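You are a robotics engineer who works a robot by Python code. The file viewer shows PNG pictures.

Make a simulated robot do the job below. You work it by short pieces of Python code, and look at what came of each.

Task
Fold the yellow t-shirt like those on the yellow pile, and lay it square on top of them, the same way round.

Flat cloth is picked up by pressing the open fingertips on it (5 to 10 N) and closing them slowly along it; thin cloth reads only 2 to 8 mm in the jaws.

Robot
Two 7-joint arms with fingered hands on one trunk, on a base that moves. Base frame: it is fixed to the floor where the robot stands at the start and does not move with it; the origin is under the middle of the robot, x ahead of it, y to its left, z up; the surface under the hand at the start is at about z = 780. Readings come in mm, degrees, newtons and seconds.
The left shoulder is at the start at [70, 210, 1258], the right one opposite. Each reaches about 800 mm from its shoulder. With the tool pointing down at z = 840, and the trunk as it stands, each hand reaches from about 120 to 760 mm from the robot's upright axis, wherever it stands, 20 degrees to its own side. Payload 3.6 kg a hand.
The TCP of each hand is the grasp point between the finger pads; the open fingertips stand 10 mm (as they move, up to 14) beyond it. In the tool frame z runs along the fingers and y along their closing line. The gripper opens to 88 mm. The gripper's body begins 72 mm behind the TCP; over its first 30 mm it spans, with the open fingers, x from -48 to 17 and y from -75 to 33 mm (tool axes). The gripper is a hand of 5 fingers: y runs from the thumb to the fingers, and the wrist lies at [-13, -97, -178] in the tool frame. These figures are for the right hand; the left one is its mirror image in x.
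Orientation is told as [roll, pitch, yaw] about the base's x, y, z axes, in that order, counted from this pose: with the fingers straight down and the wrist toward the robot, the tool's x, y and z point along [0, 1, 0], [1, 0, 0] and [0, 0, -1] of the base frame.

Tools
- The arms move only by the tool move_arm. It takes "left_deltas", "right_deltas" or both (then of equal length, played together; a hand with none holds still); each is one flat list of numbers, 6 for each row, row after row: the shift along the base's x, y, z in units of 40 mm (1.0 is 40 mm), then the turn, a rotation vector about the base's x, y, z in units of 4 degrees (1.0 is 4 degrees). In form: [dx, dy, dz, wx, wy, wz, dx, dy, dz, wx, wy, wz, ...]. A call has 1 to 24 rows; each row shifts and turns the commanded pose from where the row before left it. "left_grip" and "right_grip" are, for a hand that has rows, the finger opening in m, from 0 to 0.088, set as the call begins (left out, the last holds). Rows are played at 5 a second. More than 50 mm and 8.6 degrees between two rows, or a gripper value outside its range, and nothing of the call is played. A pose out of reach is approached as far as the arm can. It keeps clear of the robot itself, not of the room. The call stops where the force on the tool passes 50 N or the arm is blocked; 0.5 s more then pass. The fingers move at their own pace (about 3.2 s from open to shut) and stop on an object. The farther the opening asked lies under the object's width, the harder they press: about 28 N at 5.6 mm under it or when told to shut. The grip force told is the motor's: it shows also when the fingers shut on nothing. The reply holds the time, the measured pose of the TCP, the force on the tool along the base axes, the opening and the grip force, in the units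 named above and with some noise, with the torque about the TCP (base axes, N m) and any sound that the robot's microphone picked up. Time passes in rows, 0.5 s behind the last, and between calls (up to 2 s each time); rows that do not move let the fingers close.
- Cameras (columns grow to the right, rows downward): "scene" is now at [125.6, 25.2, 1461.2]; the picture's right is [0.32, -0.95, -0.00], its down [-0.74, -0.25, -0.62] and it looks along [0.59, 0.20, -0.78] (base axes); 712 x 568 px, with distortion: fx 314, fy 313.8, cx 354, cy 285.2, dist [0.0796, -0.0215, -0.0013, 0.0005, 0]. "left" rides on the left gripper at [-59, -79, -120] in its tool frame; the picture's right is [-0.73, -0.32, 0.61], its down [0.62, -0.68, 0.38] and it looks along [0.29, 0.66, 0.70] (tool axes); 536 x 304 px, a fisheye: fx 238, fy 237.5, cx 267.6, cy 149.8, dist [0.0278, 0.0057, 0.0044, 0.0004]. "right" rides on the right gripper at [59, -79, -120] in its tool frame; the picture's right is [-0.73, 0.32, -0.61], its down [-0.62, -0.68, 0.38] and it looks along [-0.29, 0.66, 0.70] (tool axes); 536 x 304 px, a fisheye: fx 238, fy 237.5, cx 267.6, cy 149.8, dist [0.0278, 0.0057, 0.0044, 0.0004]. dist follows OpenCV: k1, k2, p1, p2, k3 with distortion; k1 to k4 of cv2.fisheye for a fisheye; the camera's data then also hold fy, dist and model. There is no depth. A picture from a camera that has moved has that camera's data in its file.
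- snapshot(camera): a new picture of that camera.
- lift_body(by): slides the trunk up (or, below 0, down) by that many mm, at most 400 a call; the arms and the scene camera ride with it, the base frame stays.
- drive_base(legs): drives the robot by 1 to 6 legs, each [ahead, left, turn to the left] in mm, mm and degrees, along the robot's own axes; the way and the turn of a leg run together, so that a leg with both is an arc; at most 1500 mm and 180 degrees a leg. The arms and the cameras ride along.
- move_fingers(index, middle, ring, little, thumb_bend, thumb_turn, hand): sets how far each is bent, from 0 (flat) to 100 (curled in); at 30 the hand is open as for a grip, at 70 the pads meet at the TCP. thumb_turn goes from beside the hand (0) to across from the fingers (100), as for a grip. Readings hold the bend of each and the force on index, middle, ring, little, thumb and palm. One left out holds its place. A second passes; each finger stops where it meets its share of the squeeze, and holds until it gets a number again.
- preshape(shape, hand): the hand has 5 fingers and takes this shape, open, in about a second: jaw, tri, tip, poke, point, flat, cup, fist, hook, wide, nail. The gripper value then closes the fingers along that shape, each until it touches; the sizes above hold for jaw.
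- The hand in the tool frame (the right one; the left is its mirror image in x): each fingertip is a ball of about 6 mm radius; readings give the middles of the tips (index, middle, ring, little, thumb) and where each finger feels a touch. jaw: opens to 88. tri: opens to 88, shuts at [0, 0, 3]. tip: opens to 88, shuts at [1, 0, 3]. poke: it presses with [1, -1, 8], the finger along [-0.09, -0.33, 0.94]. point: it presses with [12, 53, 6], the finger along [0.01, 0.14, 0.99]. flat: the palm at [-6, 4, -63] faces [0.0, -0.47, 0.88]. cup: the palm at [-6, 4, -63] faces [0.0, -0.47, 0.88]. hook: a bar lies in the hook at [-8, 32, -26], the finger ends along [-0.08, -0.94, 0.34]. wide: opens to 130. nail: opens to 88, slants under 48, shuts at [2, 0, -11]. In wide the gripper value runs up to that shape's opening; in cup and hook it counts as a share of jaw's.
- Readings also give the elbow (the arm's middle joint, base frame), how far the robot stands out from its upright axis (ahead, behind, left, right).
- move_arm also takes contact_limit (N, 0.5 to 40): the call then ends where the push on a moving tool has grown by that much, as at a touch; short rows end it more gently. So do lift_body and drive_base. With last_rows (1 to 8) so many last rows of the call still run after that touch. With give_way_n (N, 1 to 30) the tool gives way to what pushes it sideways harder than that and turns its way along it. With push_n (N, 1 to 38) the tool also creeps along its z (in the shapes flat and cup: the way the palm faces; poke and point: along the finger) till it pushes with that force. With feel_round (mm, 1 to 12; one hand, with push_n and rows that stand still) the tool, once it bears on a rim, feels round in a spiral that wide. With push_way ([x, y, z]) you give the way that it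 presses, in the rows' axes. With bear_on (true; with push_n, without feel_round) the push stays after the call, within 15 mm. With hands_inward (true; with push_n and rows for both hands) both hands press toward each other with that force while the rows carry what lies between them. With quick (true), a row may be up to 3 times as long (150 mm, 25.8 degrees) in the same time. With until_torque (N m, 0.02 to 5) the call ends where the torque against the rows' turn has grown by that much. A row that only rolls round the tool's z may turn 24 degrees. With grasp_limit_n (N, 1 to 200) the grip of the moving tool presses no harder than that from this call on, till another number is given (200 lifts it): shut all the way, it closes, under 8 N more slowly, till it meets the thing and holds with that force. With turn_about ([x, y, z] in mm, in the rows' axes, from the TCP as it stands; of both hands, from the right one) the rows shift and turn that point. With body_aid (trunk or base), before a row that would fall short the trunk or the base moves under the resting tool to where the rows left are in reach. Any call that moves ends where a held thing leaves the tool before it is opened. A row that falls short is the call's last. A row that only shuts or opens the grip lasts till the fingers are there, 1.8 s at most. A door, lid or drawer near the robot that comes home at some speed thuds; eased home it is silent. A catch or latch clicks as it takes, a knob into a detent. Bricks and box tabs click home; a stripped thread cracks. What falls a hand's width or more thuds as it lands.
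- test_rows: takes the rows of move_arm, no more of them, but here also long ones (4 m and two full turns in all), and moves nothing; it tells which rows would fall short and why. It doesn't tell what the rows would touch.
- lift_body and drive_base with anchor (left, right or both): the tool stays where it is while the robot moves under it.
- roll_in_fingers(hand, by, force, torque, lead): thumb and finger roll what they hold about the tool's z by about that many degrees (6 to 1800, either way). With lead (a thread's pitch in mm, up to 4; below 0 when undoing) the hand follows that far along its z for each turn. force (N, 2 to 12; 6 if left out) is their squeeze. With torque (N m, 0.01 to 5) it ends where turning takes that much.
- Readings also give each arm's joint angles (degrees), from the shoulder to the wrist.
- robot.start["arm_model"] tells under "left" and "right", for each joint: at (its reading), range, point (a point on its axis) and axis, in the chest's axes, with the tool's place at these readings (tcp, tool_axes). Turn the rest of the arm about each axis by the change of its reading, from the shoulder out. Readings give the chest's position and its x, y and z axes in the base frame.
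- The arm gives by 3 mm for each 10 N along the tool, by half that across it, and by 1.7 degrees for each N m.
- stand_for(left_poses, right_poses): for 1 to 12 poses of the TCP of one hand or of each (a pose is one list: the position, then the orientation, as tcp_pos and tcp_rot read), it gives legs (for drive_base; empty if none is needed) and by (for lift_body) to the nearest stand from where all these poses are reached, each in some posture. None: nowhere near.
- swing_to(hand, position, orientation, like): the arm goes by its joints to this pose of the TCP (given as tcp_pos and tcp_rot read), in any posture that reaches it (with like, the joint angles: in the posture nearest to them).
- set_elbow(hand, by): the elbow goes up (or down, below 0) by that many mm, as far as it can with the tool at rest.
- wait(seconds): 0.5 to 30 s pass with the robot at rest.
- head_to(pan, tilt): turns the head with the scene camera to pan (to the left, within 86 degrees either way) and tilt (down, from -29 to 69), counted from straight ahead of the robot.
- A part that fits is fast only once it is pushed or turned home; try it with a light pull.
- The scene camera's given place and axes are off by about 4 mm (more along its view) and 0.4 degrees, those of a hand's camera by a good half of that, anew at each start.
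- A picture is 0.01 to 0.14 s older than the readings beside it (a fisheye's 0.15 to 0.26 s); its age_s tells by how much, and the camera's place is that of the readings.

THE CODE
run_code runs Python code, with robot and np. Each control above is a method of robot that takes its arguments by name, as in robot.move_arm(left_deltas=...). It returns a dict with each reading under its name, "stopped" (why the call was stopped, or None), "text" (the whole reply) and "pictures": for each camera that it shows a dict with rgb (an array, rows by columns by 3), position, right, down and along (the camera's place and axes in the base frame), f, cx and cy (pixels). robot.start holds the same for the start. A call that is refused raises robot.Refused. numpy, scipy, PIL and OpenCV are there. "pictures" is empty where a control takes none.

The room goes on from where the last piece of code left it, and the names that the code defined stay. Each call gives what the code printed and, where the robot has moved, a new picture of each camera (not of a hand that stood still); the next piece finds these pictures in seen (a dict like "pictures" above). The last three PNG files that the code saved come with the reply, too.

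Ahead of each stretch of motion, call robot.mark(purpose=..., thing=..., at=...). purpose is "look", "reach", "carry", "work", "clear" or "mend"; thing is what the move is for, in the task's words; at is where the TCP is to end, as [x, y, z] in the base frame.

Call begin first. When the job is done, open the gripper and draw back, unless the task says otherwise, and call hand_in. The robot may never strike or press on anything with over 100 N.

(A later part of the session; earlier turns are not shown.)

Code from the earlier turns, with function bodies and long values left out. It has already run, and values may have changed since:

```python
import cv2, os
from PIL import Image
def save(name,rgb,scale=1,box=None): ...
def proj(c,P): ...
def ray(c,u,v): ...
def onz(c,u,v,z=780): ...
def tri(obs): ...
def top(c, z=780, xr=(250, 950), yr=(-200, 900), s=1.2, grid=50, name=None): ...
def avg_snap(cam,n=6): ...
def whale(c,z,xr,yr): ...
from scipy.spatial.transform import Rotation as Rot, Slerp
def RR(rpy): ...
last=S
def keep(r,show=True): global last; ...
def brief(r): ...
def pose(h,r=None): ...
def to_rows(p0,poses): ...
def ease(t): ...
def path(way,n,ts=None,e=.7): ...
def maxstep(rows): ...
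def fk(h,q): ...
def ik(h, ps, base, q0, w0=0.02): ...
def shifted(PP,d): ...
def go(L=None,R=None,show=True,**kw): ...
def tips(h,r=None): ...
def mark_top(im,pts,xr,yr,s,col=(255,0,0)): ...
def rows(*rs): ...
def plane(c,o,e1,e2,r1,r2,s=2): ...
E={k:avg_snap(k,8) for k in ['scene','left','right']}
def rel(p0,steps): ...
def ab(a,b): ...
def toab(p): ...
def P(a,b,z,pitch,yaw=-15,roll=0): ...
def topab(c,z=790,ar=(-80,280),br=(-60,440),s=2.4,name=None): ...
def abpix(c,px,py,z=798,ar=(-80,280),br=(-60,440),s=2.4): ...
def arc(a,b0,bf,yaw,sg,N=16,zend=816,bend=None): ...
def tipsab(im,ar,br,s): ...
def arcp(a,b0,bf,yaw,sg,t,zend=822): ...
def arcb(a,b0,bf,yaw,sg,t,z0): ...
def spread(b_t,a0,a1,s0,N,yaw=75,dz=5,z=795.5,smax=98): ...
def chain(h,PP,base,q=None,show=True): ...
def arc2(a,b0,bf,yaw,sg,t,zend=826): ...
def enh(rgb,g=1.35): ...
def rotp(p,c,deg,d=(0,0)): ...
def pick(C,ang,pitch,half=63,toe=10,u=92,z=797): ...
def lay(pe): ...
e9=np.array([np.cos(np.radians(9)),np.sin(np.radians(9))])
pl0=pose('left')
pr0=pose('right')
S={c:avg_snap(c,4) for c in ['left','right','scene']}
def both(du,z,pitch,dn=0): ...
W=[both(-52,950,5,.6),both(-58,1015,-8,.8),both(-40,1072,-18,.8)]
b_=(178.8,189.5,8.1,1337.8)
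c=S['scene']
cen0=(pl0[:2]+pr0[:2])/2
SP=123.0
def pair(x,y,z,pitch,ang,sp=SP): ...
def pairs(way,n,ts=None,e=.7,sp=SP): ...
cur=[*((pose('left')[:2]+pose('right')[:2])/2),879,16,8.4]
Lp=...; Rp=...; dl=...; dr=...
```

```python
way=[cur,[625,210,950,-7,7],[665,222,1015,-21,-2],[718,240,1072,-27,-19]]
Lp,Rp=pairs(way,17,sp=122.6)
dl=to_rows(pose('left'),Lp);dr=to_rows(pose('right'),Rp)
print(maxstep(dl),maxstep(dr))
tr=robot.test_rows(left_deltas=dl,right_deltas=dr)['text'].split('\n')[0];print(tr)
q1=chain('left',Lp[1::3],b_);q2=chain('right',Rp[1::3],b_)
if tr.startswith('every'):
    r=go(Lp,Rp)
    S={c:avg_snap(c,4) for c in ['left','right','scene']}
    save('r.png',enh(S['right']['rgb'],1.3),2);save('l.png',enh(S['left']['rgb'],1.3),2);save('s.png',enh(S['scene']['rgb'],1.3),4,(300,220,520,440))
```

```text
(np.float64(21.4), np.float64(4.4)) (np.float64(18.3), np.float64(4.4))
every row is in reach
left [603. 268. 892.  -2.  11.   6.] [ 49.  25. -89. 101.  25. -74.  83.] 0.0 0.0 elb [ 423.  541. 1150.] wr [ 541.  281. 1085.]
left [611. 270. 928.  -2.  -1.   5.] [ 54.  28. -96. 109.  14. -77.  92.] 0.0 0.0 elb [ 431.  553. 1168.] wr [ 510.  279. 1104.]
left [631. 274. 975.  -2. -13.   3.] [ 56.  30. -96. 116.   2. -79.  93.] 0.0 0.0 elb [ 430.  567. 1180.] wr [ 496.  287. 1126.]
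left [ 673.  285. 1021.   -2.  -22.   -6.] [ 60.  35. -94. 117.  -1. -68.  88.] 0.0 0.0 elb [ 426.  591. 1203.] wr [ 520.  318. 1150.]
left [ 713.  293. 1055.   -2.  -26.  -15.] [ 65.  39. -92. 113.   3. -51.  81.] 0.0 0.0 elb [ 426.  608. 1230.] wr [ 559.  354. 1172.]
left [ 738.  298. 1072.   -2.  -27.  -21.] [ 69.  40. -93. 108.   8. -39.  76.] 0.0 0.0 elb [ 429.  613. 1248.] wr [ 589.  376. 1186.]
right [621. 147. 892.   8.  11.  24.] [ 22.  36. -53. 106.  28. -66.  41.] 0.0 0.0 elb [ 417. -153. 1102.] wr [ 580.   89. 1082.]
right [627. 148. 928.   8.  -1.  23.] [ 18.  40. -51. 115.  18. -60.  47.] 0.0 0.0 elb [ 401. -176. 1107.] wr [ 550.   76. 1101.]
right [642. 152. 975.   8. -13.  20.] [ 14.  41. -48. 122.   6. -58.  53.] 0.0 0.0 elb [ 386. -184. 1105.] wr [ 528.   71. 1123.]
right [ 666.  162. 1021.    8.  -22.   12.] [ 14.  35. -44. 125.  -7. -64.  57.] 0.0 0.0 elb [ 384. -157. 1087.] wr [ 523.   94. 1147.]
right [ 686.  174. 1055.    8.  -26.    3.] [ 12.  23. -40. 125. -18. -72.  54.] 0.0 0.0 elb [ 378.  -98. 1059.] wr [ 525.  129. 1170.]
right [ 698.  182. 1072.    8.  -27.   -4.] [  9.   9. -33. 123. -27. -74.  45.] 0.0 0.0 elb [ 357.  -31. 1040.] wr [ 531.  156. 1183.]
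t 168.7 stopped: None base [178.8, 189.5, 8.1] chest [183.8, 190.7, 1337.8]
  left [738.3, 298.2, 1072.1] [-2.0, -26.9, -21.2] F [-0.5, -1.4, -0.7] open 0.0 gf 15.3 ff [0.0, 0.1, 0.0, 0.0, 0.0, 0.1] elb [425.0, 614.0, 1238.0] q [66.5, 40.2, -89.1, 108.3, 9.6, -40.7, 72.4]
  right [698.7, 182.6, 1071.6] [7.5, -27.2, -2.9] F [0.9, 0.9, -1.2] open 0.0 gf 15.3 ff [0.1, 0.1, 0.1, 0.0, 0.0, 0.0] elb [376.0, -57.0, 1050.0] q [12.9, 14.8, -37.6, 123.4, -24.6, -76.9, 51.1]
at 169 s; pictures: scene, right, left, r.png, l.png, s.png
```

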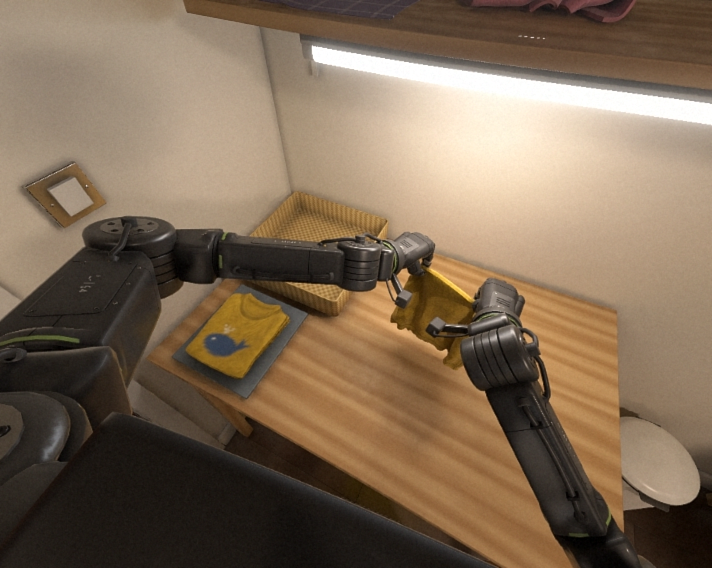

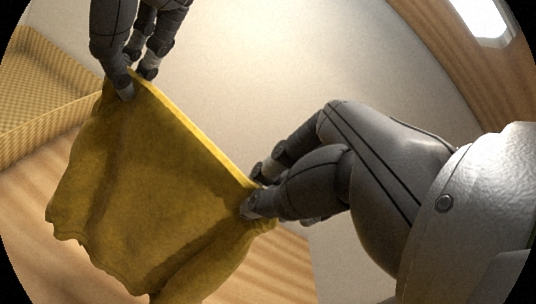

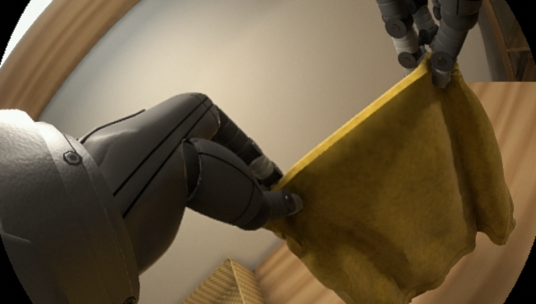

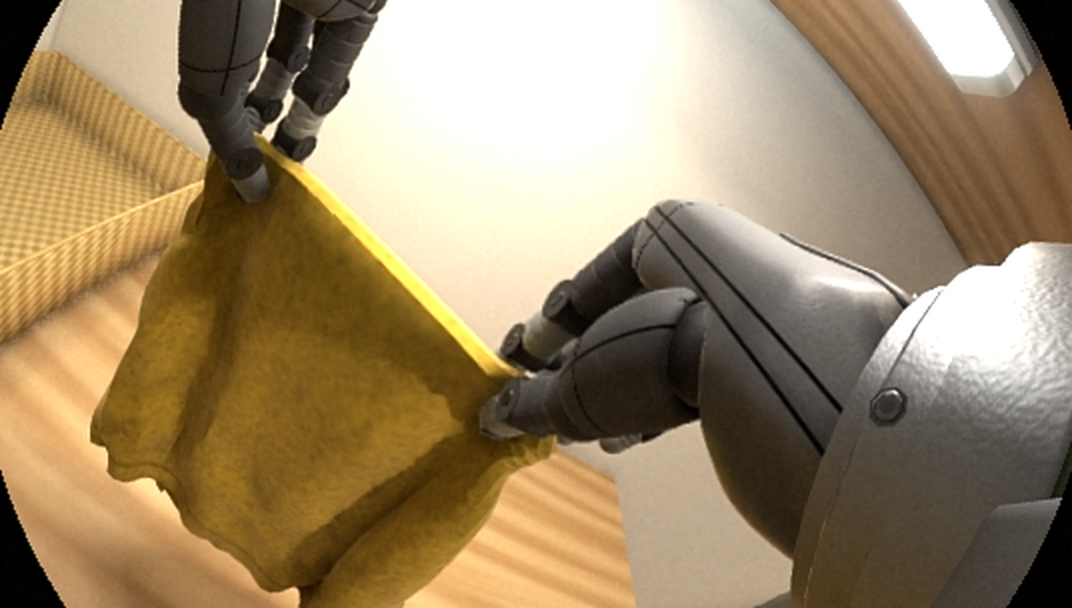

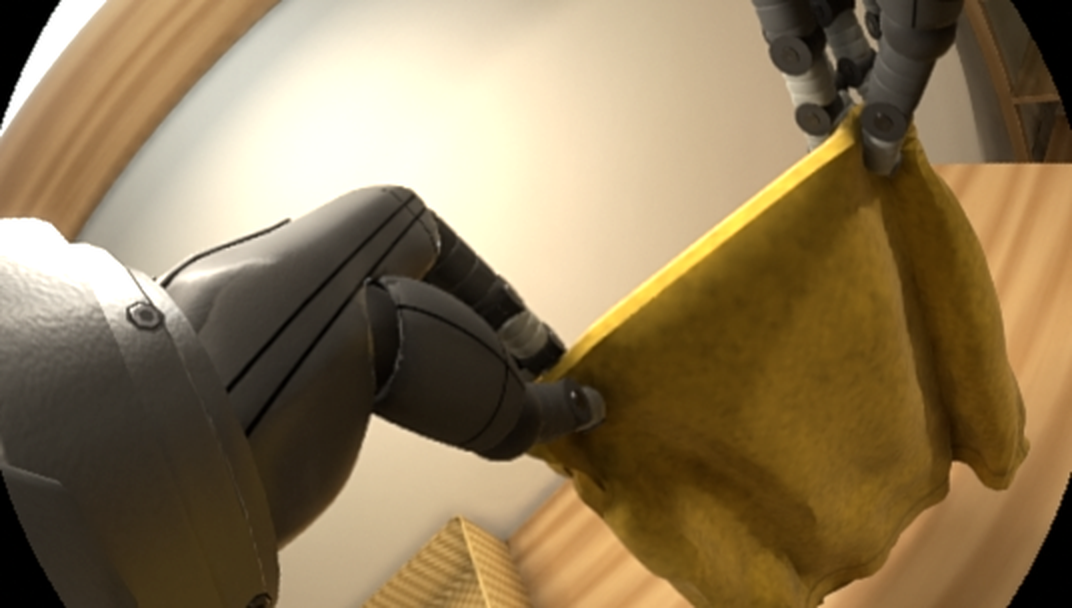

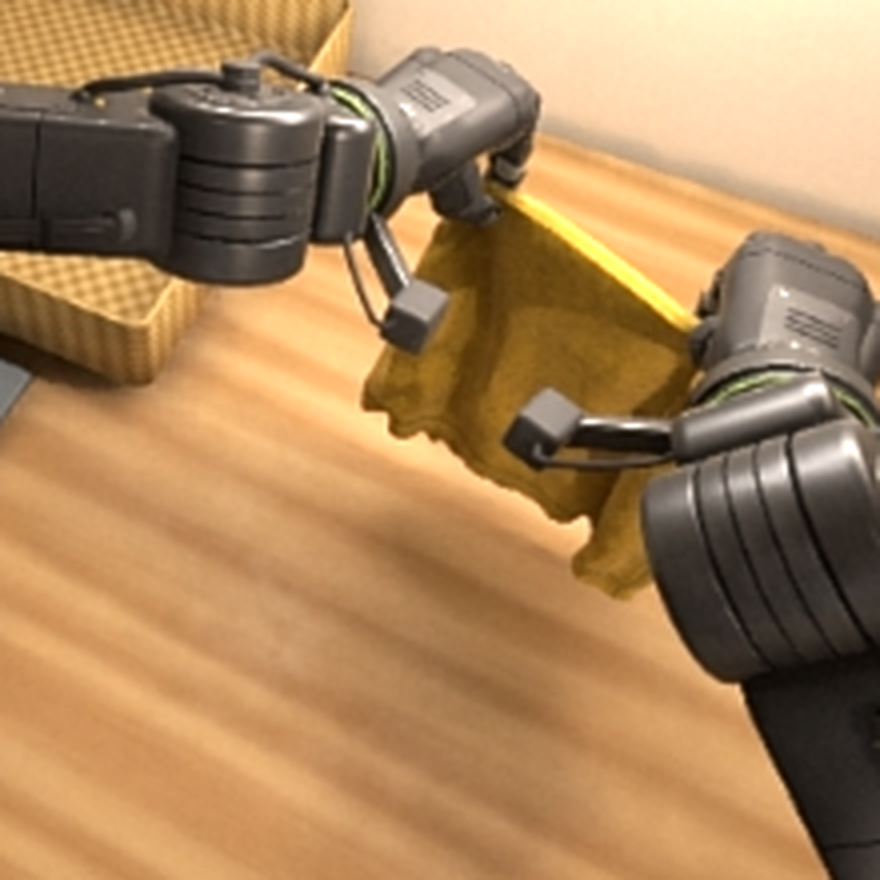

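```python
Hs=dict(S)
# bottom-left corner of hem, bottom middle point, right bottom corner
print(tri([(S['scene'],300+365/4,220+407/4),(S['right'],92/2,440/2)]))
print(tri([(S['scene'],300+565/4,220+524/4),(S['right'],280/2,590/2),(S['left'],940/2,500/2)]))
print(tri([(S['scene'],300+625/4,220+598/4),(S['left'],1000/2,488/2)]))
print(tri([(S['scene'],300+400/4,220+438/4),(S['right'],112/2,478/2)]))
im=top(S['scene'],822,(400,720),(540,850),2.6,name='p.png')
print(E['scene']['position'],S['scene']['position'])
im2=top(E['scene'],822,(400,720),(540,850),2.6)
Image.fromarray(np.hstack([im,im2])).save('p.png')
```

```text
(array([692.39983319, 329.85556509, 906.08425957]), [array([0. , 0.1]), array([ 0.1, -0.3])])
(array([695.61170446, 203.82940277, 864.60328252]), [array([-0.9,  0.1]), array([0. , 1.2]), array([-1., -2.])])
(array([681.81453942, 161.51477801, 825.27288696]), [array([-3.5,  1.5]), array([-1.5, -7. ])])
(array([674.37634374, 302.80589058, 921.0158857 ]), [array([-0.1, -0.4]), array([-0.,  1.])])
[ 232.   193.2 1461.9] [ 302.   232.  1541.4]
at 169 s; pictures: p.png
```

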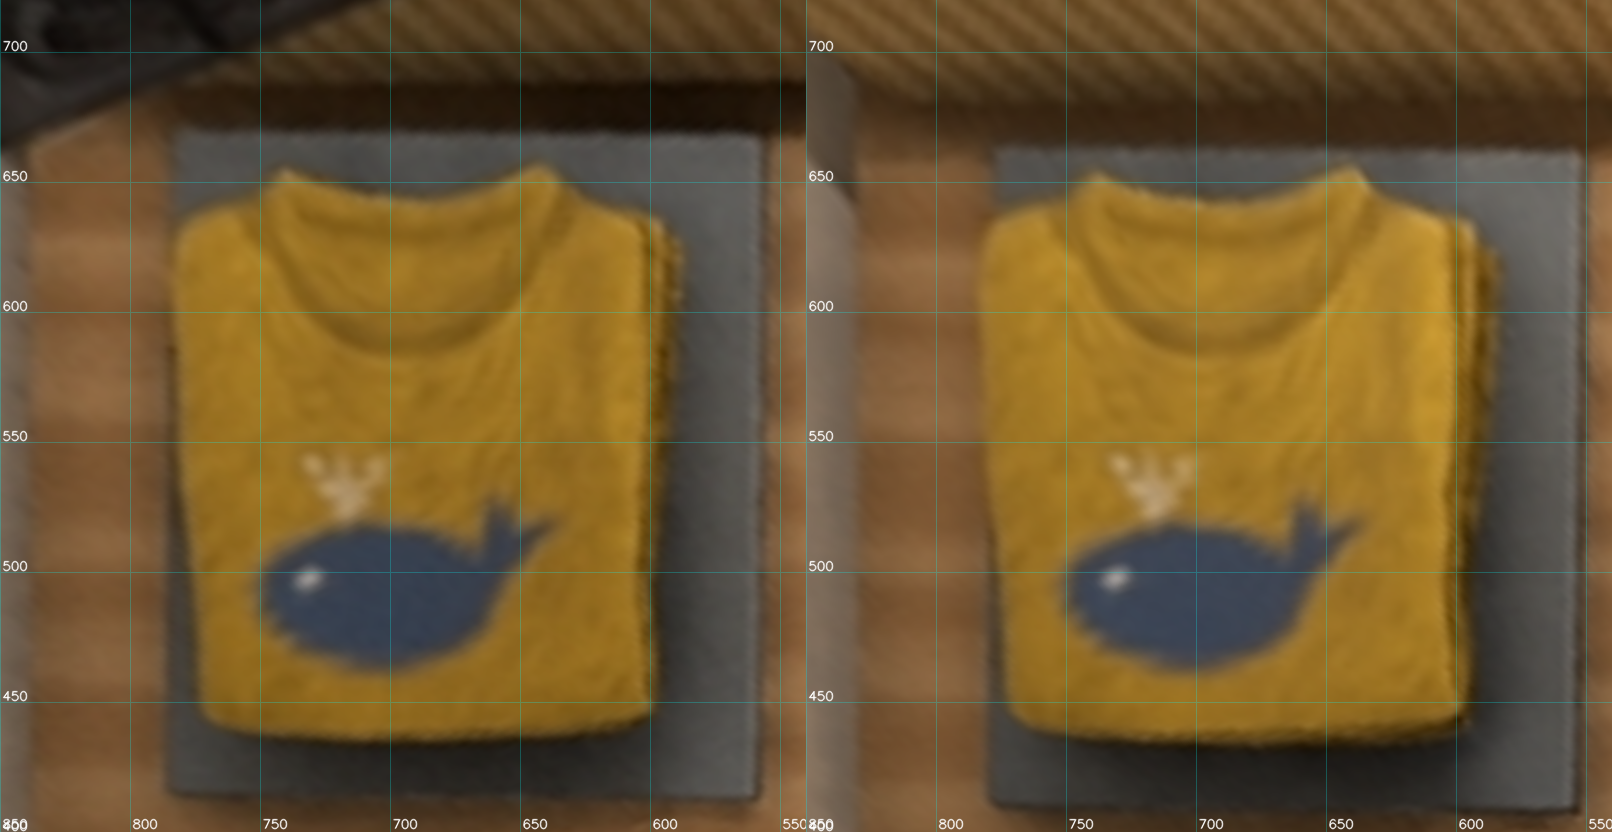

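```python
Hs={c:avg_snap(c,10) for c in ['left','right','scene']}
cm=(pose('left')[:3]+pose('right')[:3])/2
a_=np.radians(-19);f_=np.array([np.cos(a_),np.sin(a_),0]);s_=np.array([-f_[1],f_[0],0])
def vplane(c,off,s=2.2):
    ys=np.arange(130,-130,-1/s);zs=np.arange(1100,800,-1/s)
    Y,Zz=np.meshgrid(ys,zs)
    Pp=cm[None,None,:]*[1,1,0]+Y[...,None]*s_+off*f_+Zz[...,None]*np.array([0,0,1.])
    uv=proj(c,Pp).astype(np.float32)
    im=np.ascontiguousarray(cv2.remap(enh(c['rgb'],1.4),uv[...,0],uv[...,1],cv2.INTER_CUBIC))
    for z in range(850,1100,50):
        cv2.line(im,(0,int((1100-z)*s)),(im.shape[1],int((1100-z)*s)),(0,255,255));cv2.putText(im,str(z),(2,int((1100-z)*s)-2),0,.45,(255,255,255),1,cv2.LINE_AA)
    for y in (-100,-50,0,50,100): cv2.line(im,(int((130-y)*s),0),(int((130-y)*s),im.shape[0]),(0,255,255))
    return im
for off,nm in [(0,'a.png'),(-25,'b.png')]:
    Image.fromarray(np.hstack([vplane(Hs[c],off) for c in ['left','scene','right']])).save(nm)
```

```text
at 169 s; pictures: a.png, b.png
```

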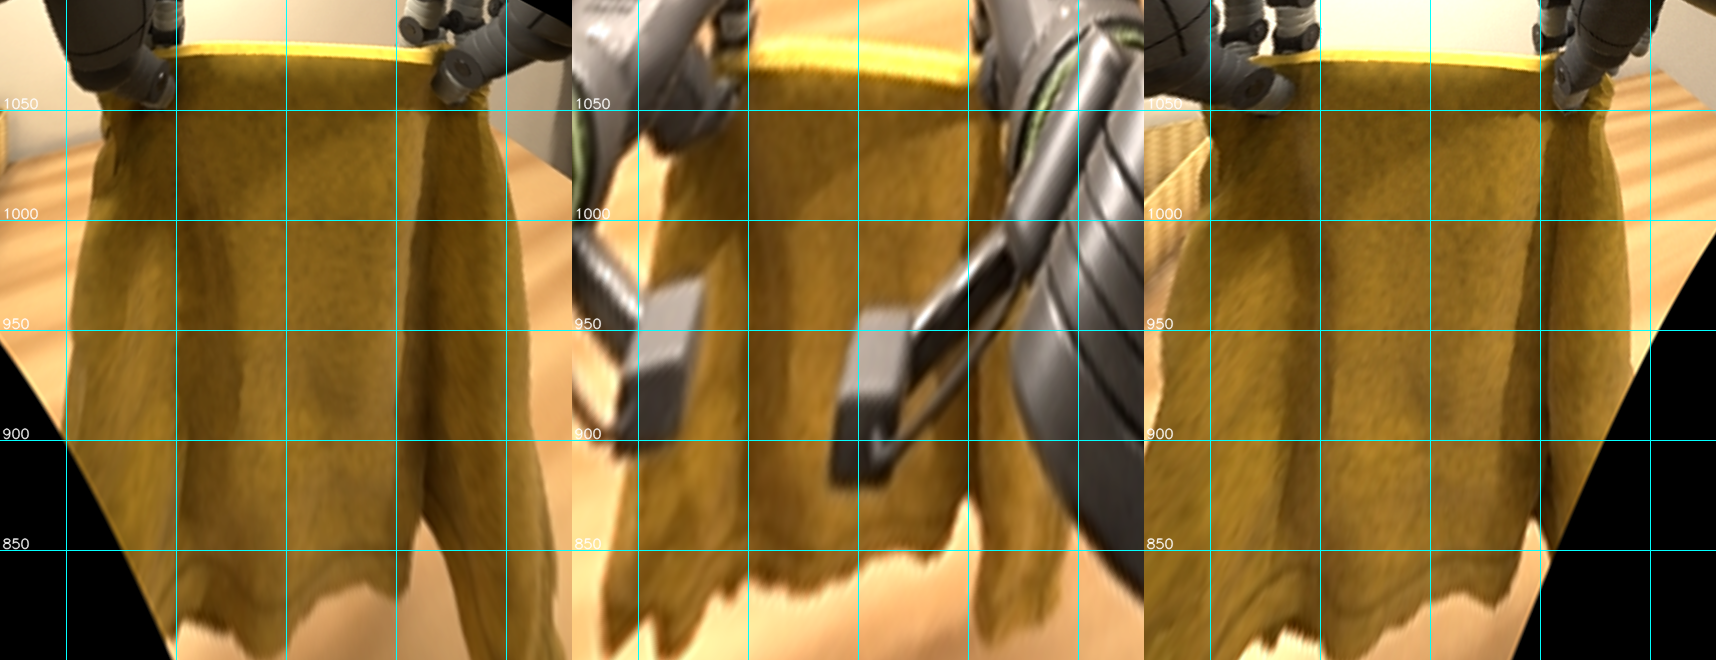

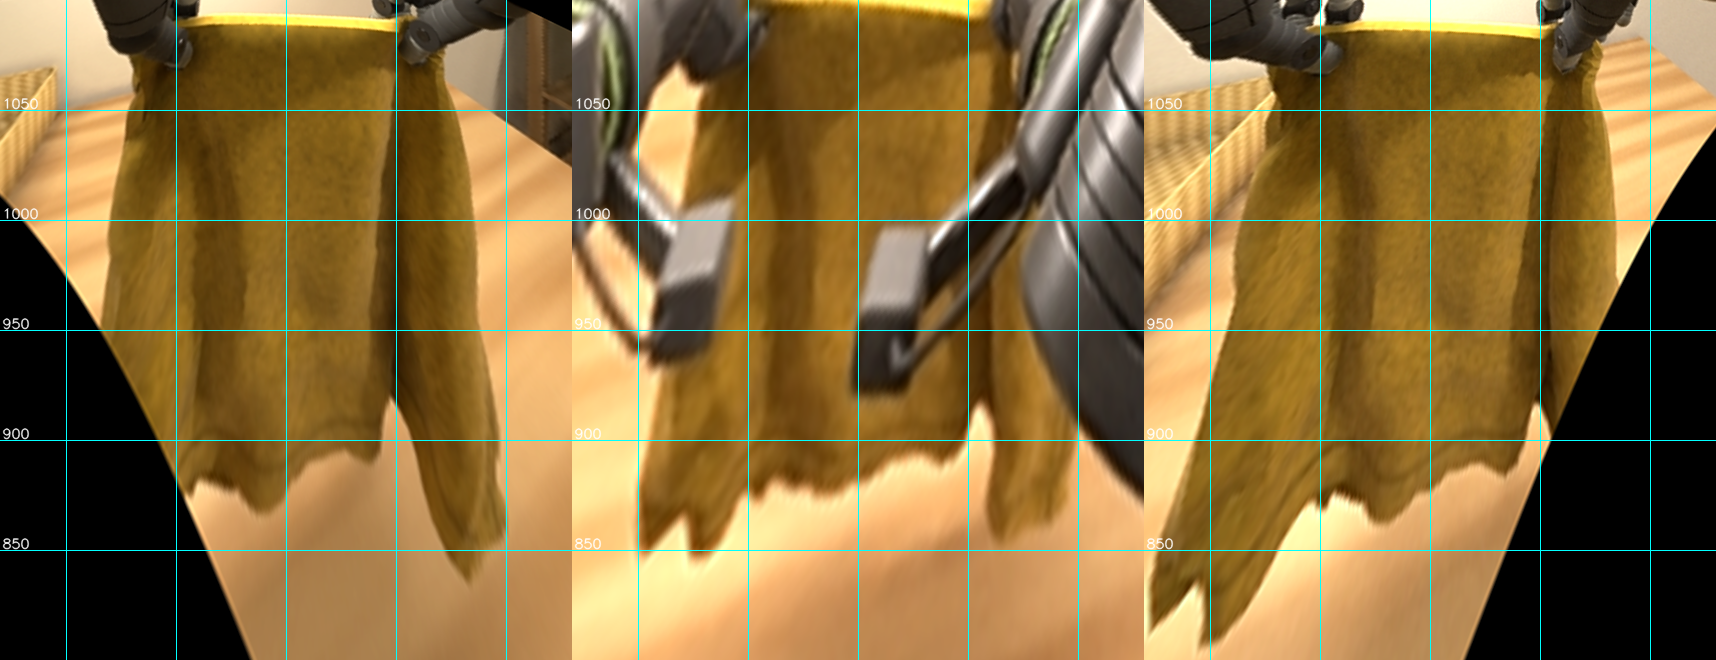

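```python
robot.mark(purpose='carry',thing='yellow t-shirt',at=[452,627,843])
r=keep(robot.set_elbow(hand='left',by=-150))
for B1 in [(90,365,28,1338),(90,385,28,1338)]:
    print(B1)
    Rb=Rot.from_euler('z',B1[2]-8.1,degrees=True).as_matrix()[:2,:2]
    tw=lambda p:(Rb@(np.array(p[:2])-[178.8,189.5])+B1[:2]).round()
    print('elbow',tw(last['left_elbow']),'hands',tw(last['left_tcp_pos']),tw(last['right_tcp_pos']))
    pp=[pair(*w) for w in [[600,620,1075,-28,0],[690,689,1075,-33,0],[670,689,1005,-35,0],[560,689,930,-38,0],[452,689,843,-42,0]]]
    chain('left',[p[0] for p in pp],B1);chain('right',[p[1] for p in pp],B1)
```

```text
t 170.7 stopped: None base [178.8, 189.5, 8.1] chest [183.5, 190.4, 1337.6]
  left [738.4, 297.7, 1072.1] [-2.1, -26.9, -21.3] F [0.6, -1.4, -0.4] open 0.0 gf 15.0 ff [0.0, 0.0, 0.0, 0.1, 0.0, 0.1] elb [359.0, 531.0, 1092.0] q [27.6, 22.9, -38.0, 108.2, 20.3, -51.6, 19.4]
  right [698.9, 182.1, 1071.5] [7.5, -27.1, -2.9] F [1.5, 0.5, -1.0] open 0.0 gf 15.5 ff [0.0, 0.1, 0.0, 0.0, 0.0, 0.1] elb [377.0, -57.0, 1048.9] q [12.9, 14.8, -37.6, 123.3, -24.5, -76.9, 51.1]
(90, 365, 28, 1338)
elbow [143. 747.] hands [579. 657.] [582. 535.]
left [ 600.  682. 1075.   -2.  -28.   -2.] [ 32.  24. -38. 101.  27. -46.  16.] 0.0 0.0 elb [ 155.  759. 1107.] wr [ 432.  707. 1186.]
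left [ 690.  750. 1075.   -2.  -33.   -2.] [ 47.  19. -42.  70.  47. -28.  -4.] 0.0 0.0 elb [ 221.  763. 1152.] wr [ 513.  776. 1171.]
left [ 670.  750. 1005.   -2.  -35.   -2.] [ 42.  21. -48.  66.  54. -15. -10.] 0.0 0.0 elb [ 200.  762. 1134.] wr [ 490.  776. 1095.]
left [560. 750. 930.  -2. -38.  -2.] [ 24.  34. -49.  79.  54.  -1. -11.] 0.0 0.0 elb [  98.  776. 1102.] wr [ 375.  777. 1010.]
left [452. 750. 843.  -2. -42.  -2.] [ 15.  41. -59.  74.  46.  26.  -1.] 0.0 0.0 elb [  41.  778. 1101.] wr [262. 777. 910.]
right [ 600.  558. 1075.    8.  -28.   16.] [ 13.   5. -33. 116. -29. -72.  45.] 0.0 0.0 elb [ 340.  245. 1045.] wr [ 448.  479. 1184.]
right [ 690.  628. 1075.    8.  -33.   16.] [ 28.   1. -32.  89. -30. -59.  52.] 0.0 0.0 elb [ 396.  300. 1080.] wr [ 530.  545. 1169.]
right [ 670.  628. 1005.    8.  -35.   16.] [ 23.   2. -36.  83. -41. -51.  65.] 0.0 0.0 elb [ 374.  285. 1065.] wr [ 507.  545. 1092.]
right [560. 628. 930.   8. -38.  16.] [ 11.   1. -48.  82. -64. -54.  86.] 0.0 0.0 elb [ 313.  264. 1041.] wr [ 393.  543. 1008.]
right [452. 628. 843.   8. -42.  16.] [  6.  -6. -60.  61. -86. -64. 114.] 0.0 0.0 elb [ 267.  280. 1038.] wr [280. 542. 908.]
(90, 385, 28, 1338)
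elbow [143. 767.] hands [579. 677.] [582. 555.]
left [ 600.  682. 1075.   -2.  -28.   -2.] [ 31.  22. -39. 103.  23. -48.  18.] 0.0 0.0 elb [ 159.  769. 1101.] wr [ 432.  707. 1186.]
left [ 690.  750. 1075.   -2.  -33.   -2.] [ 46.  18. -43.  72.  41. -29.   2.] 0.0 0.0 elb [ 221.  777. 1147.] wr [ 513.  776. 1171.]
left [ 670.  750. 1005.   -2.  -35.   -2.] [ 40.  20. -47.  68.  44. -16.  -2.] 0.0 0.0 elb [ 199.  773. 1125.] wr [ 490.  776. 1095.]
left [560. 750. 930.  -2. -38.  -2.] [ 20.  30. -43.  82.  41.  -4.  -3.] 0.0 0.0 elb [  93.  777. 1088.] wr [ 375.  777. 1010.]
left [452. 750. 843.  -2. -42.  -2.] [  9.  37. -50.  76.  37.  22.   1.] 0.0 0.0 elb [  29.  777. 1086.] wr [262. 777. 910.]
right [ 600.  558. 1075.    8.  -28.   16.] [ 11.   7. -31. 120. -27. -72.  44.] 0.0 0.0 elb [ 338.  247. 1042.] wr [ 448.  479. 1184.]
right [ 690.  628. 1075.    8.  -33.   16.] [ 26.   3. -30.  94. -28. -59.  50.] 0.0 0.0 elb [ 392.  305. 1073.] wr [ 530.  545. 1169.]
right [ 670.  628. 1005.    8.  -35.   16.] [ 20.   3. -34.  87. -40. -50.  63.] 0.0 0.0 elb [ 367.  290. 1058.] wr [ 507.  544. 1092.]
right [560. 628. 930.   8. -38.  16.] [  8.   2. -45.  86. -64. -53.  85.] 0.0 0.0 elb [ 304.  266. 1036.] wr [ 393.  543. 1008.]
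right [452. 628. 843.   8. -42.  16.] [  2.  -3. -58.  67. -87. -62. 113.] 0.0 0.0 elb [ 261.  279. 1034.] wr [280. 542. 908.]
at 171 s; pictures: scene
```

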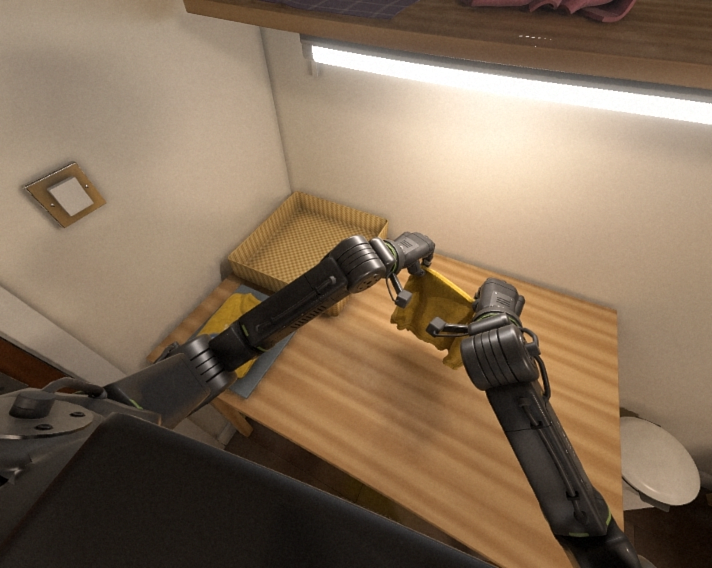

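```python
def leg_to(B):
    b=last['robot x, y, heading'];t=B[2]-b[2]
    d=Rot.from_euler('z',-(b[2]+t/2),degrees=True).as_matrix()[:2,:2]@(np.array(B[:2])-b[:2])
    h=np.radians(t/2);d/=(np.sin(h)/h if abs(h)>1e-6 else 1)
    return [float(round(d[0],1)),float(round(d[1],1)),float(round(t,1))]
lg=leg_to((95,355,28));print(lg)
r=keep(robot.drive_base(legs=[lg]))
S={c:avg_snap(c,5) for c in ['left','right','scene']}
save('s.png',enh(S['scene']['rgb'],1.2),1.6)
save('r.png',enh(S['right']['rgb'],1.3),2);save('l.png',enh(S['left']['rgb'],1.3),2)
```

```text
[-28.5, 184.2, 19.9]
t 173.4 stopped: None base [95.0, 358.7, 27.9] chest [97.7, 359.4, 1337.7]
  left [582.9, 649.3, 1072.3] [-2.1, -27.0, -1.3] F [0.4, -0.7, -0.9] open 0.0 gf 14.9 ff [0.0, 0.1, 0.1, 0.0, 0.0, 0.0] elb [147.0, 738.0, 1092.0] q [27.6, 23.0, -38.0, 108.3, 20.2, -51.6, 19.6]
  right [585.3, 526.4, 1072.0] [7.5, -27.1, 16.5] F [1.3, 1.4, -0.2] open 0.0 gf 14.5 ff [0.0, 0.1, 0.1, 0.0, 0.0, 0.0] elb [364.0, 193.0, 1049.0] q [12.9, 14.5, -37.5, 123.3, -24.9, -77.3, 51.3]
at 174 s; pictures: scene, right, left, s.png, r.png, l.png
```

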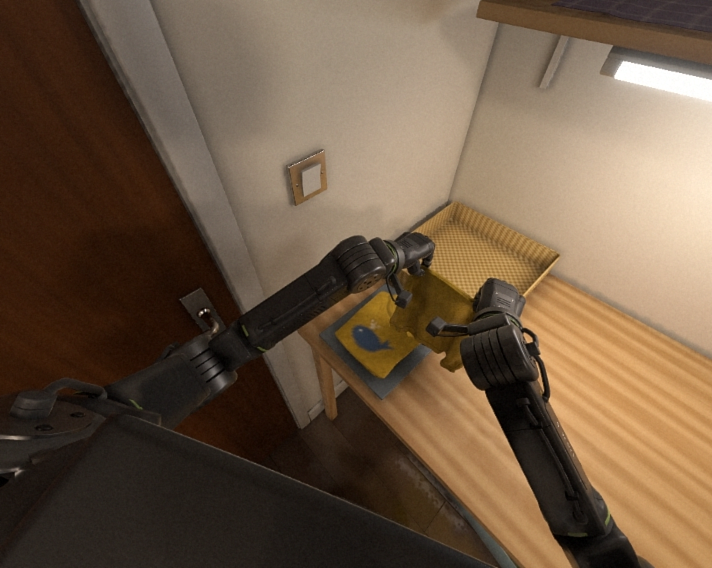

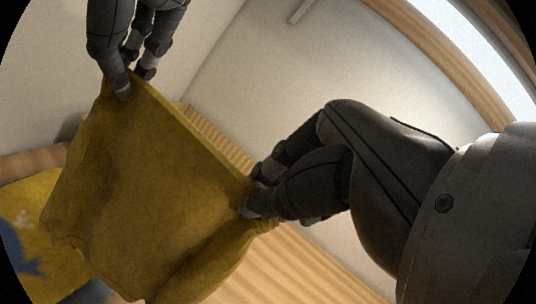

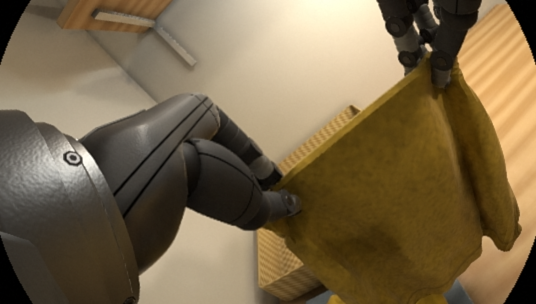

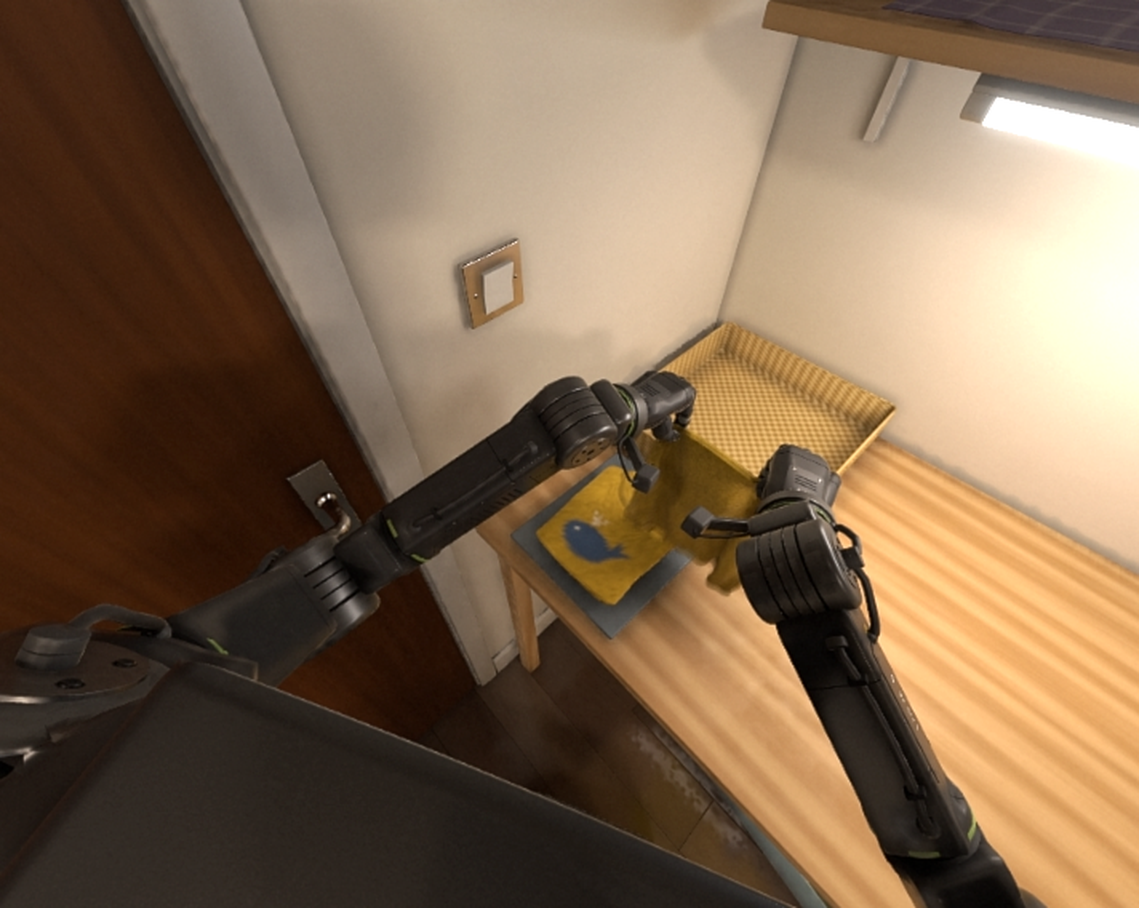

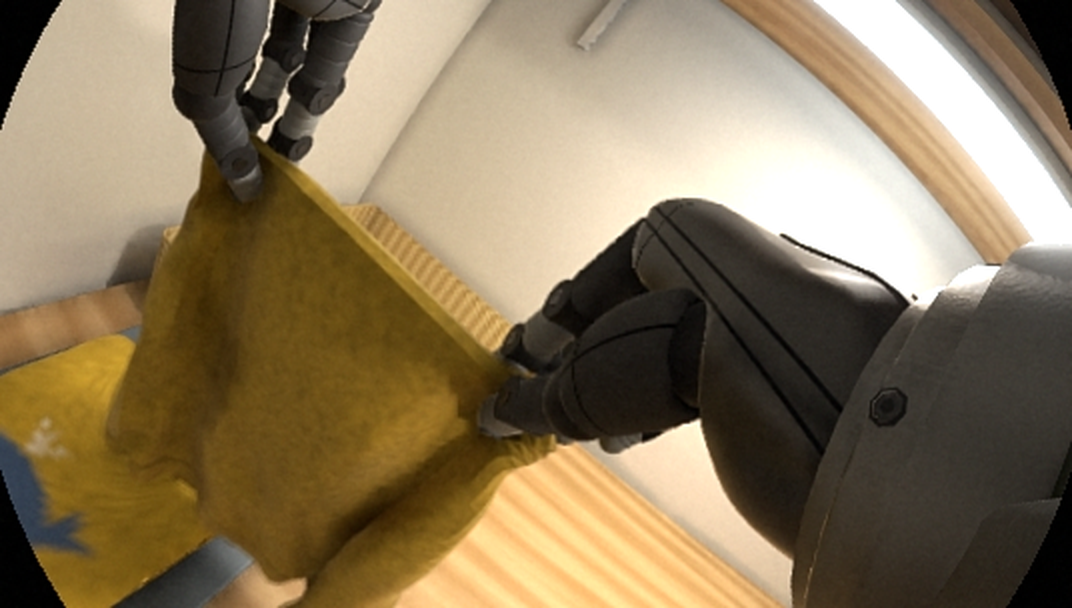

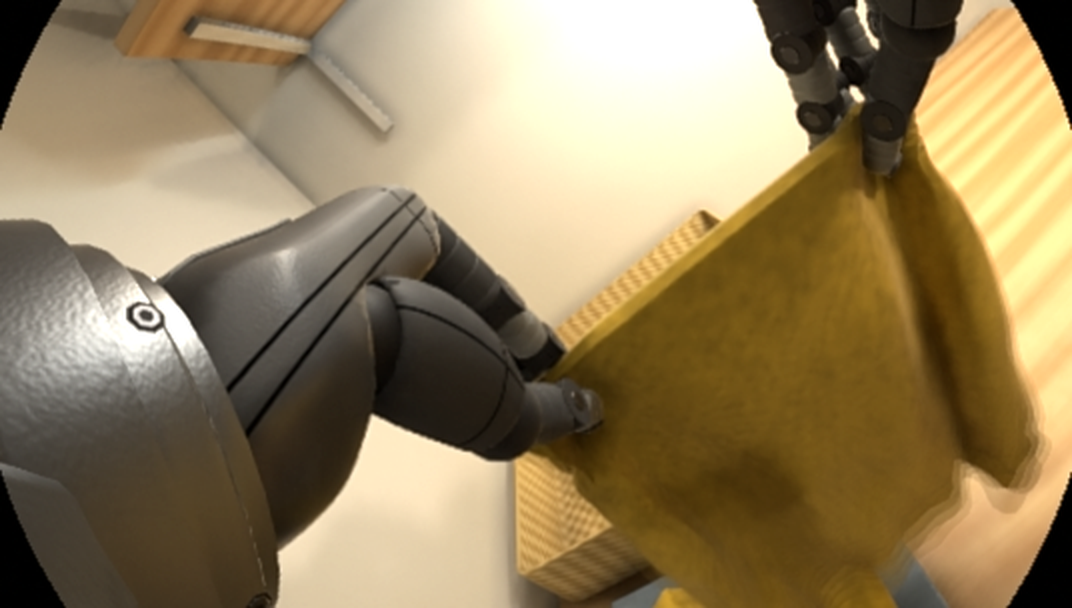

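```python
S={c:avg_snap(c,8) for c in ['left','right','scene']}
c=S['scene'];print(c['position'])
def ony(c,u,v,y):
    d=ray(c,u,v);p=np.array(c['position']);return (p+d*(y-p[1])/d[1]).round()
print('switch',tri([(c,307,178),(Hs['scene'],66,195)]))
print('door bottom corner',onz(c,301,428,0),'skirting',onz(c,311,418,0), 'door bottom',onz(c,265,464,0))
for y in (880,900): print('plate',[ony(c,u,v,y) for u,v in [(179,299),(202,288),(205,313),(222,325)]])
for y in (820,840): print('lever',[ony(c,u,v,y) for u,v in [(215,325),(170,348),(160,358)]])
save('h.png',enh(c['rgb'],1.8),6,(120,270,280,410))
im=top(c,822,(400,720),(540,850),2.6,name='p.png')
```

```text
[ 196.   436.9 1541.3]
switch (array([ 506.22478668,  897.71351167, 1186.88187329]), [array([ 0. , -0.2]), array([0. , 0.2])])
door bottom corner [289.53762971 887.83429928   0.        ] skirting [348.78278196 890.01485452   0.        ] door bottom [ 95.47863344 881.04489467   0.        ]
plate [array([ 200.,  880., 1094.]), array([ 240.,  880., 1089.]), array([ 221.,  880., 1028.]), array([235., 880., 968.])]
plate [array([ 200.,  900., 1073.]), array([ 242.,  900., 1069.]), array([ 222.,  900., 1005.]), array([236., 900., 942.])]
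lever [array([ 220.,  820., 1056.]), array([ 147.,  820., 1069.]), array([ 128.,  820., 1061.])]
lever [array([ 221.,  840., 1031.]), array([ 144.,  840., 1044.]), array([ 124.,  840., 1035.])]
at 176 s; pictures: h.png, p.png
```

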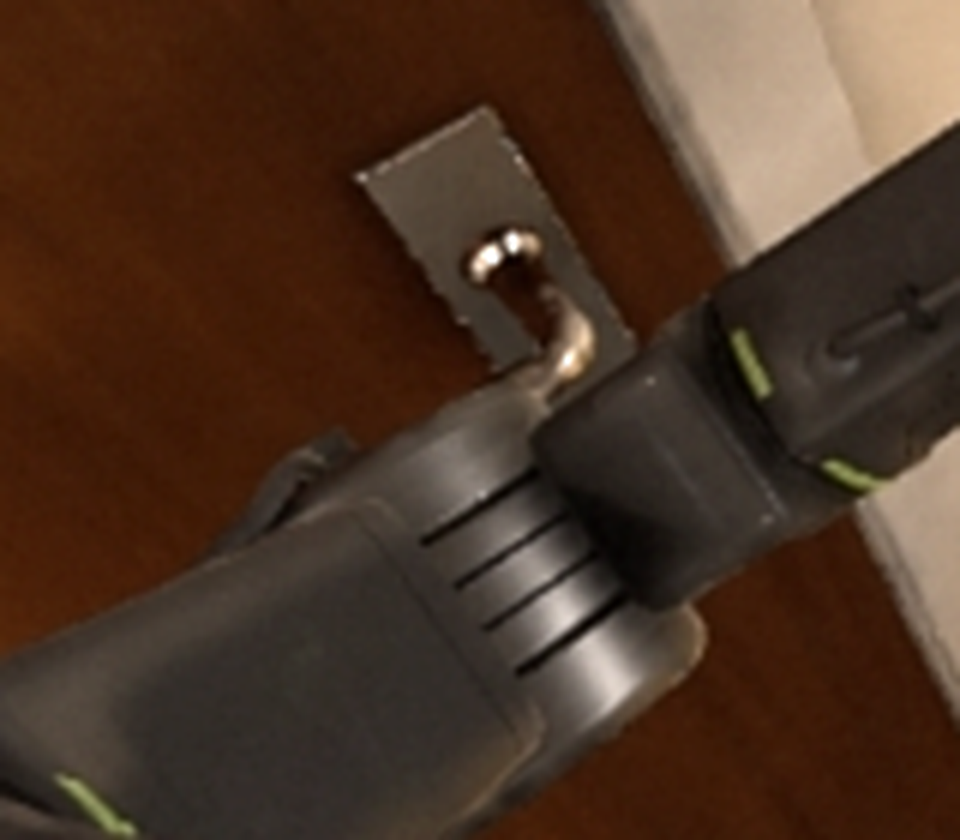

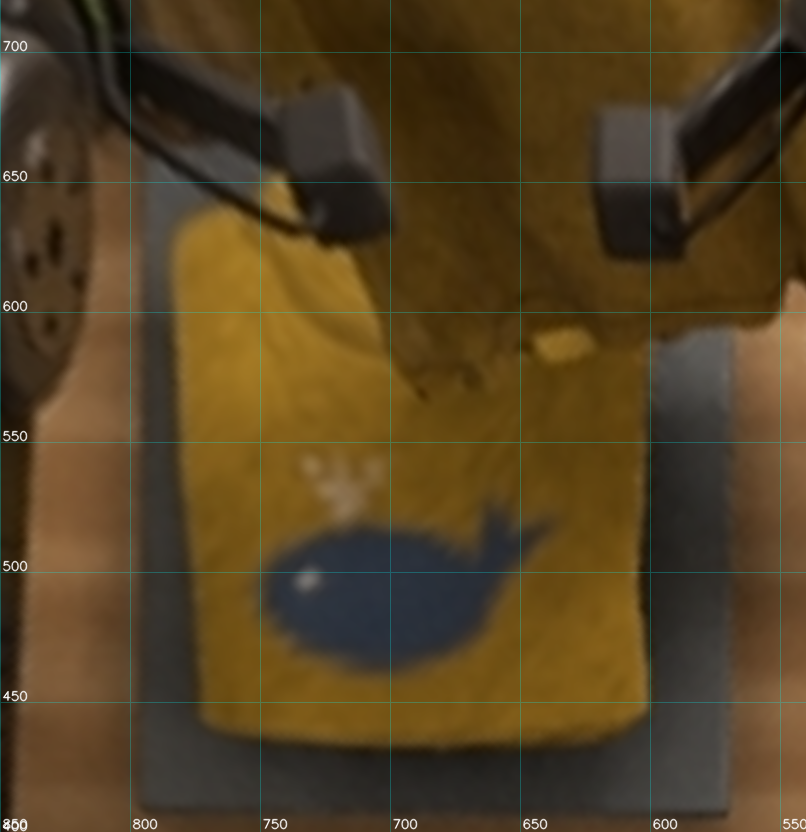

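```python
Bn=(95,358.7,27.9,1337.7)
lever=np.array([[x,835,1030] for x in np.linspace(95,225,14)])
def segd(a,b):
    t=np.linspace(0,1,30)[:,None];p=a+(b-a)*t
    return np.linalg.norm(p[:,None]-lever[None],axis=2).min()
cur=[*((pose('left')[:2]+pose('right')[:2])/2),1072,-27,1.0]
wayall=[cur,[650,665,1080,-30,0],[688,689,1060,-33,0],[680,689,1005,-35,0],[620,689,985,-36,0],[540,689,915,-38,0],[452,689,843,-40,0]]
Lp,Rp=pairs(wayall,30,e=0)
for q0 in [np.array(last['left_joint angles']),np.array([20,12,-20,108,22,-58,0.])]:
    q=q0;print('---')
    for i,p in enumerate([pose('left')]+Lp):
        q,e,ea,pts=ik('left',p,Bn,q,w0=.06)
        if i%5==0: print(np.round(p[:3]),q.round(),round(e,1),'elb',pts[3].round(),'wr',pts[5].round(),'d upper,fore',round(segd(pts[1],pts[3])),round(segd(pts[3],pts[5])))
```

```text
---
[ 583.  649. 1072.] [ 27.  23. -38. 108.  20. -51.  20.] 0.0 elb [ 148.  741. 1093.] wr [ 417.  672. 1186.] d upper,fore 113 113
[ 650.  726. 1080.] [ 40.  24. -40.  86.  38. -37.   6.] 0.0 elb [ 191.  766. 1133.] wr [ 478.  752. 1185.] d upper,fore 124 124
[ 688.  750. 1060.] [ 46.  21. -44.  69.  49. -26.  -5.] 0.0 elb [ 219.  761. 1149.] wr [ 511.  776. 1156.] d upper,fore 140 140
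[ 680.  750. 1005.] [ 44.  21. -50.  63.  60. -14. -14.] 0.0 elb [ 211.  757. 1139.] wr [ 500.  776. 1095.] d upper,fore 134 130
[620. 750. 985.] [ 31.  28. -43.  77.  52. -14. -10.] 0.0 elb [ 148.  763. 1109.] wr [ 438.  777. 1071.] d upper,fore 107 97
[540. 750. 915.] [ 23.  37. -51.  80.  55.   4.  -9.] 0.0 elb [  85.  779. 1107.] wr [355. 777. 995.] d upper,fore 96 60
[452. 750. 843.] [ 16.  43. -61.  75.  50.  24.  -3.] 0.0 elb [  44.  781. 1109.] wr [265. 777. 917.] d upper,fore 108 56
---
[ 583.  649. 1072.] [ 19.  10. -23. 108.  20. -57.   0.] 0.0 elb [ 153.  670. 1059.] wr [ 417.  672. 1186.] d upper,fore 168 168
[ 650.  726. 1080.] [ 33.  12. -22.  86.  36. -46. -11.] 0.0 elb [ 201.  713. 1100.] wr [ 478.  752. 1185.] d upper,fore 141 141
[ 688.  750. 1060.] [ 39.  11. -24.  69.  46. -35. -22.] 0.0 elb [ 227.  717. 1120.] wr [ 511.  776. 1156.] d upper,fore 148 148
[ 680.  750. 1005.] [ 36.  12. -27.  63.  58. -25. -34.] 0.0 elb [ 214.  713. 1109.] wr [ 500.  776. 1095.] d upper,fore 145 140
[620. 750. 985.] [ 24.  18. -25.  77.  57. -24. -32.] 0.0 elb [ 152.  718. 1080.] wr [ 438.  777. 1071.] d upper,fore 127 111
[540. 750. 915.] [ 11.  24. -24.  80.  89. -15. -64.] 0.1 elb [  78.  714. 1063.] wr [355. 777. 995.] d upper,fore 127 86
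[452. 750. 843.] [  -4.   14.   -3.   75.  110.  -32. -104.] 0.0 elb [  35.  642. 1038.] wr [265. 777. 917.] d upper,fore 202 123
at 176 s; pictures: none, as the robot has not moved
```

```python
r=keep(robot.set_elbow(hand='left',by=-38))
cur=[*((pose('left')[:2]+pose('right')[:2])/2),1072,-27,1.0]
Lp,Rp=pairs([cur,[640,660,1083,-31,0.3],[684,688,1078,-35,0]],12,sp=122.4)
dl=to_rows(pose('left'),Lp);dr=to_rows(pose('right'),Rp)
print(maxstep(dl),maxstep(dr))
tr=robot.test_rows(left_deltas=dl,right_deltas=dr)['text'].split('\n')[0];print(tr)
q1=chain('left',Lp[2::3],Bn)
if tr.startswith('every') and last['left_elbow'][1]<700:
    r=go(Lp,Rp)
    S={c:avg_snap(c,5) for c in ['left','right','scene']}
    save('s.png',enh(S['scene']['rgb'],1.5),4,(280,170,500,400))
    save('r.png',enh(S['right']['rgb'],1.4),2);save('l.png',enh(S['left']['rgb'],1.4),2)
```

```text
t 177.4 stopped: None base [95.1, 358.6, 27.9] chest [98.9, 357.7, 1338.0]
  left [584.0, 648.0, 1072.0] [-2.0, -26.9, -1.4] F [1.3, -0.9, -0.5] open 0.0 gf 15.1 ff [0.0, 0.1, 0.1, 0.0, 0.0, 0.0] elb [153.0, 667.0, 1059.0] q [19.2, 9.2, -23.2, 108.1, 20.2, -57.4, 0.1]
  right [586.5, 525.1, 1071.6] [7.6, -27.0, 16.5] F [1.2, 1.4, -0.6] open 0.0 gf 14.9 ff [0.1, 0.0, 0.0, 0.0, 0.0, 0.1] elb [364.0, 192.0, 1049.0] q [12.8, 14.5, -37.5, 123.2, -24.9, -77.2, 51.3]
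(np.float64(19.0), np.float64(0.9)) (np.float64(18.8), np.float64(0.9))
every row is in reach
left [ 605.  680. 1078.   -2.  -28.   -2.] [ 24.  12. -23. 101.  26. -53.  -1.] 0.0 0.0 elb [ 167.  693. 1074.] wr [ 436.  703. 1188.]
left [ 640.  721. 1083.   -2.  -31.   -2.] [ 31.  14. -23.  90.  35. -46.  -8.] 0.0 0.0 elb [ 189.  716. 1095.] wr [ 466.  746. 1185.]
left [ 669.  744. 1081.   -2.  -34.   -2.] [ 36.  14. -25.  79.  42. -38. -14.] 0.0 0.0 elb [ 209.  725. 1112.] wr [ 492.  769. 1175.]
left [ 684.  749. 1078.   -2.  -35.   -2.] [ 39.  13. -26.  73.  46. -34. -18.] 0.0 0.0 elb [ 219.  726. 1120.] wr [ 504.  775. 1168.]
t 180.4 stopped: None base [95.1, 358.6, 27.9] chest [99.8, 358.5, 1337.9]
  left [684.1, 749.4, 1078.4] [-2.2, -34.8, -2.2] F [1.6, -1.3, -0.3] open 0.0 gf 15.0 ff [0.0, 0.0, 0.1, 0.0, 0.0, 0.1] elb [217.0, 724.0, 1120.0] q [38.8, 13.2, -25.5, 74.0, 45.5, -35.0, -17.6]
  right [683.5, 627.0, 1077.9] [7.8, -34.9, 15.5] F [0.8, 1.5, -0.6] open 0.0 gf 14.8 ff [0.0, 0.0, 0.1, 0.1, 0.0, 0.1] elb [423.0, 276.0, 1089.0] q [32.0, 6.2, -41.7, 91.2, -29.8, -63.0, 61.6]
at 181 s; pictures: scene, right, left, s.png, r.png, l.png
```

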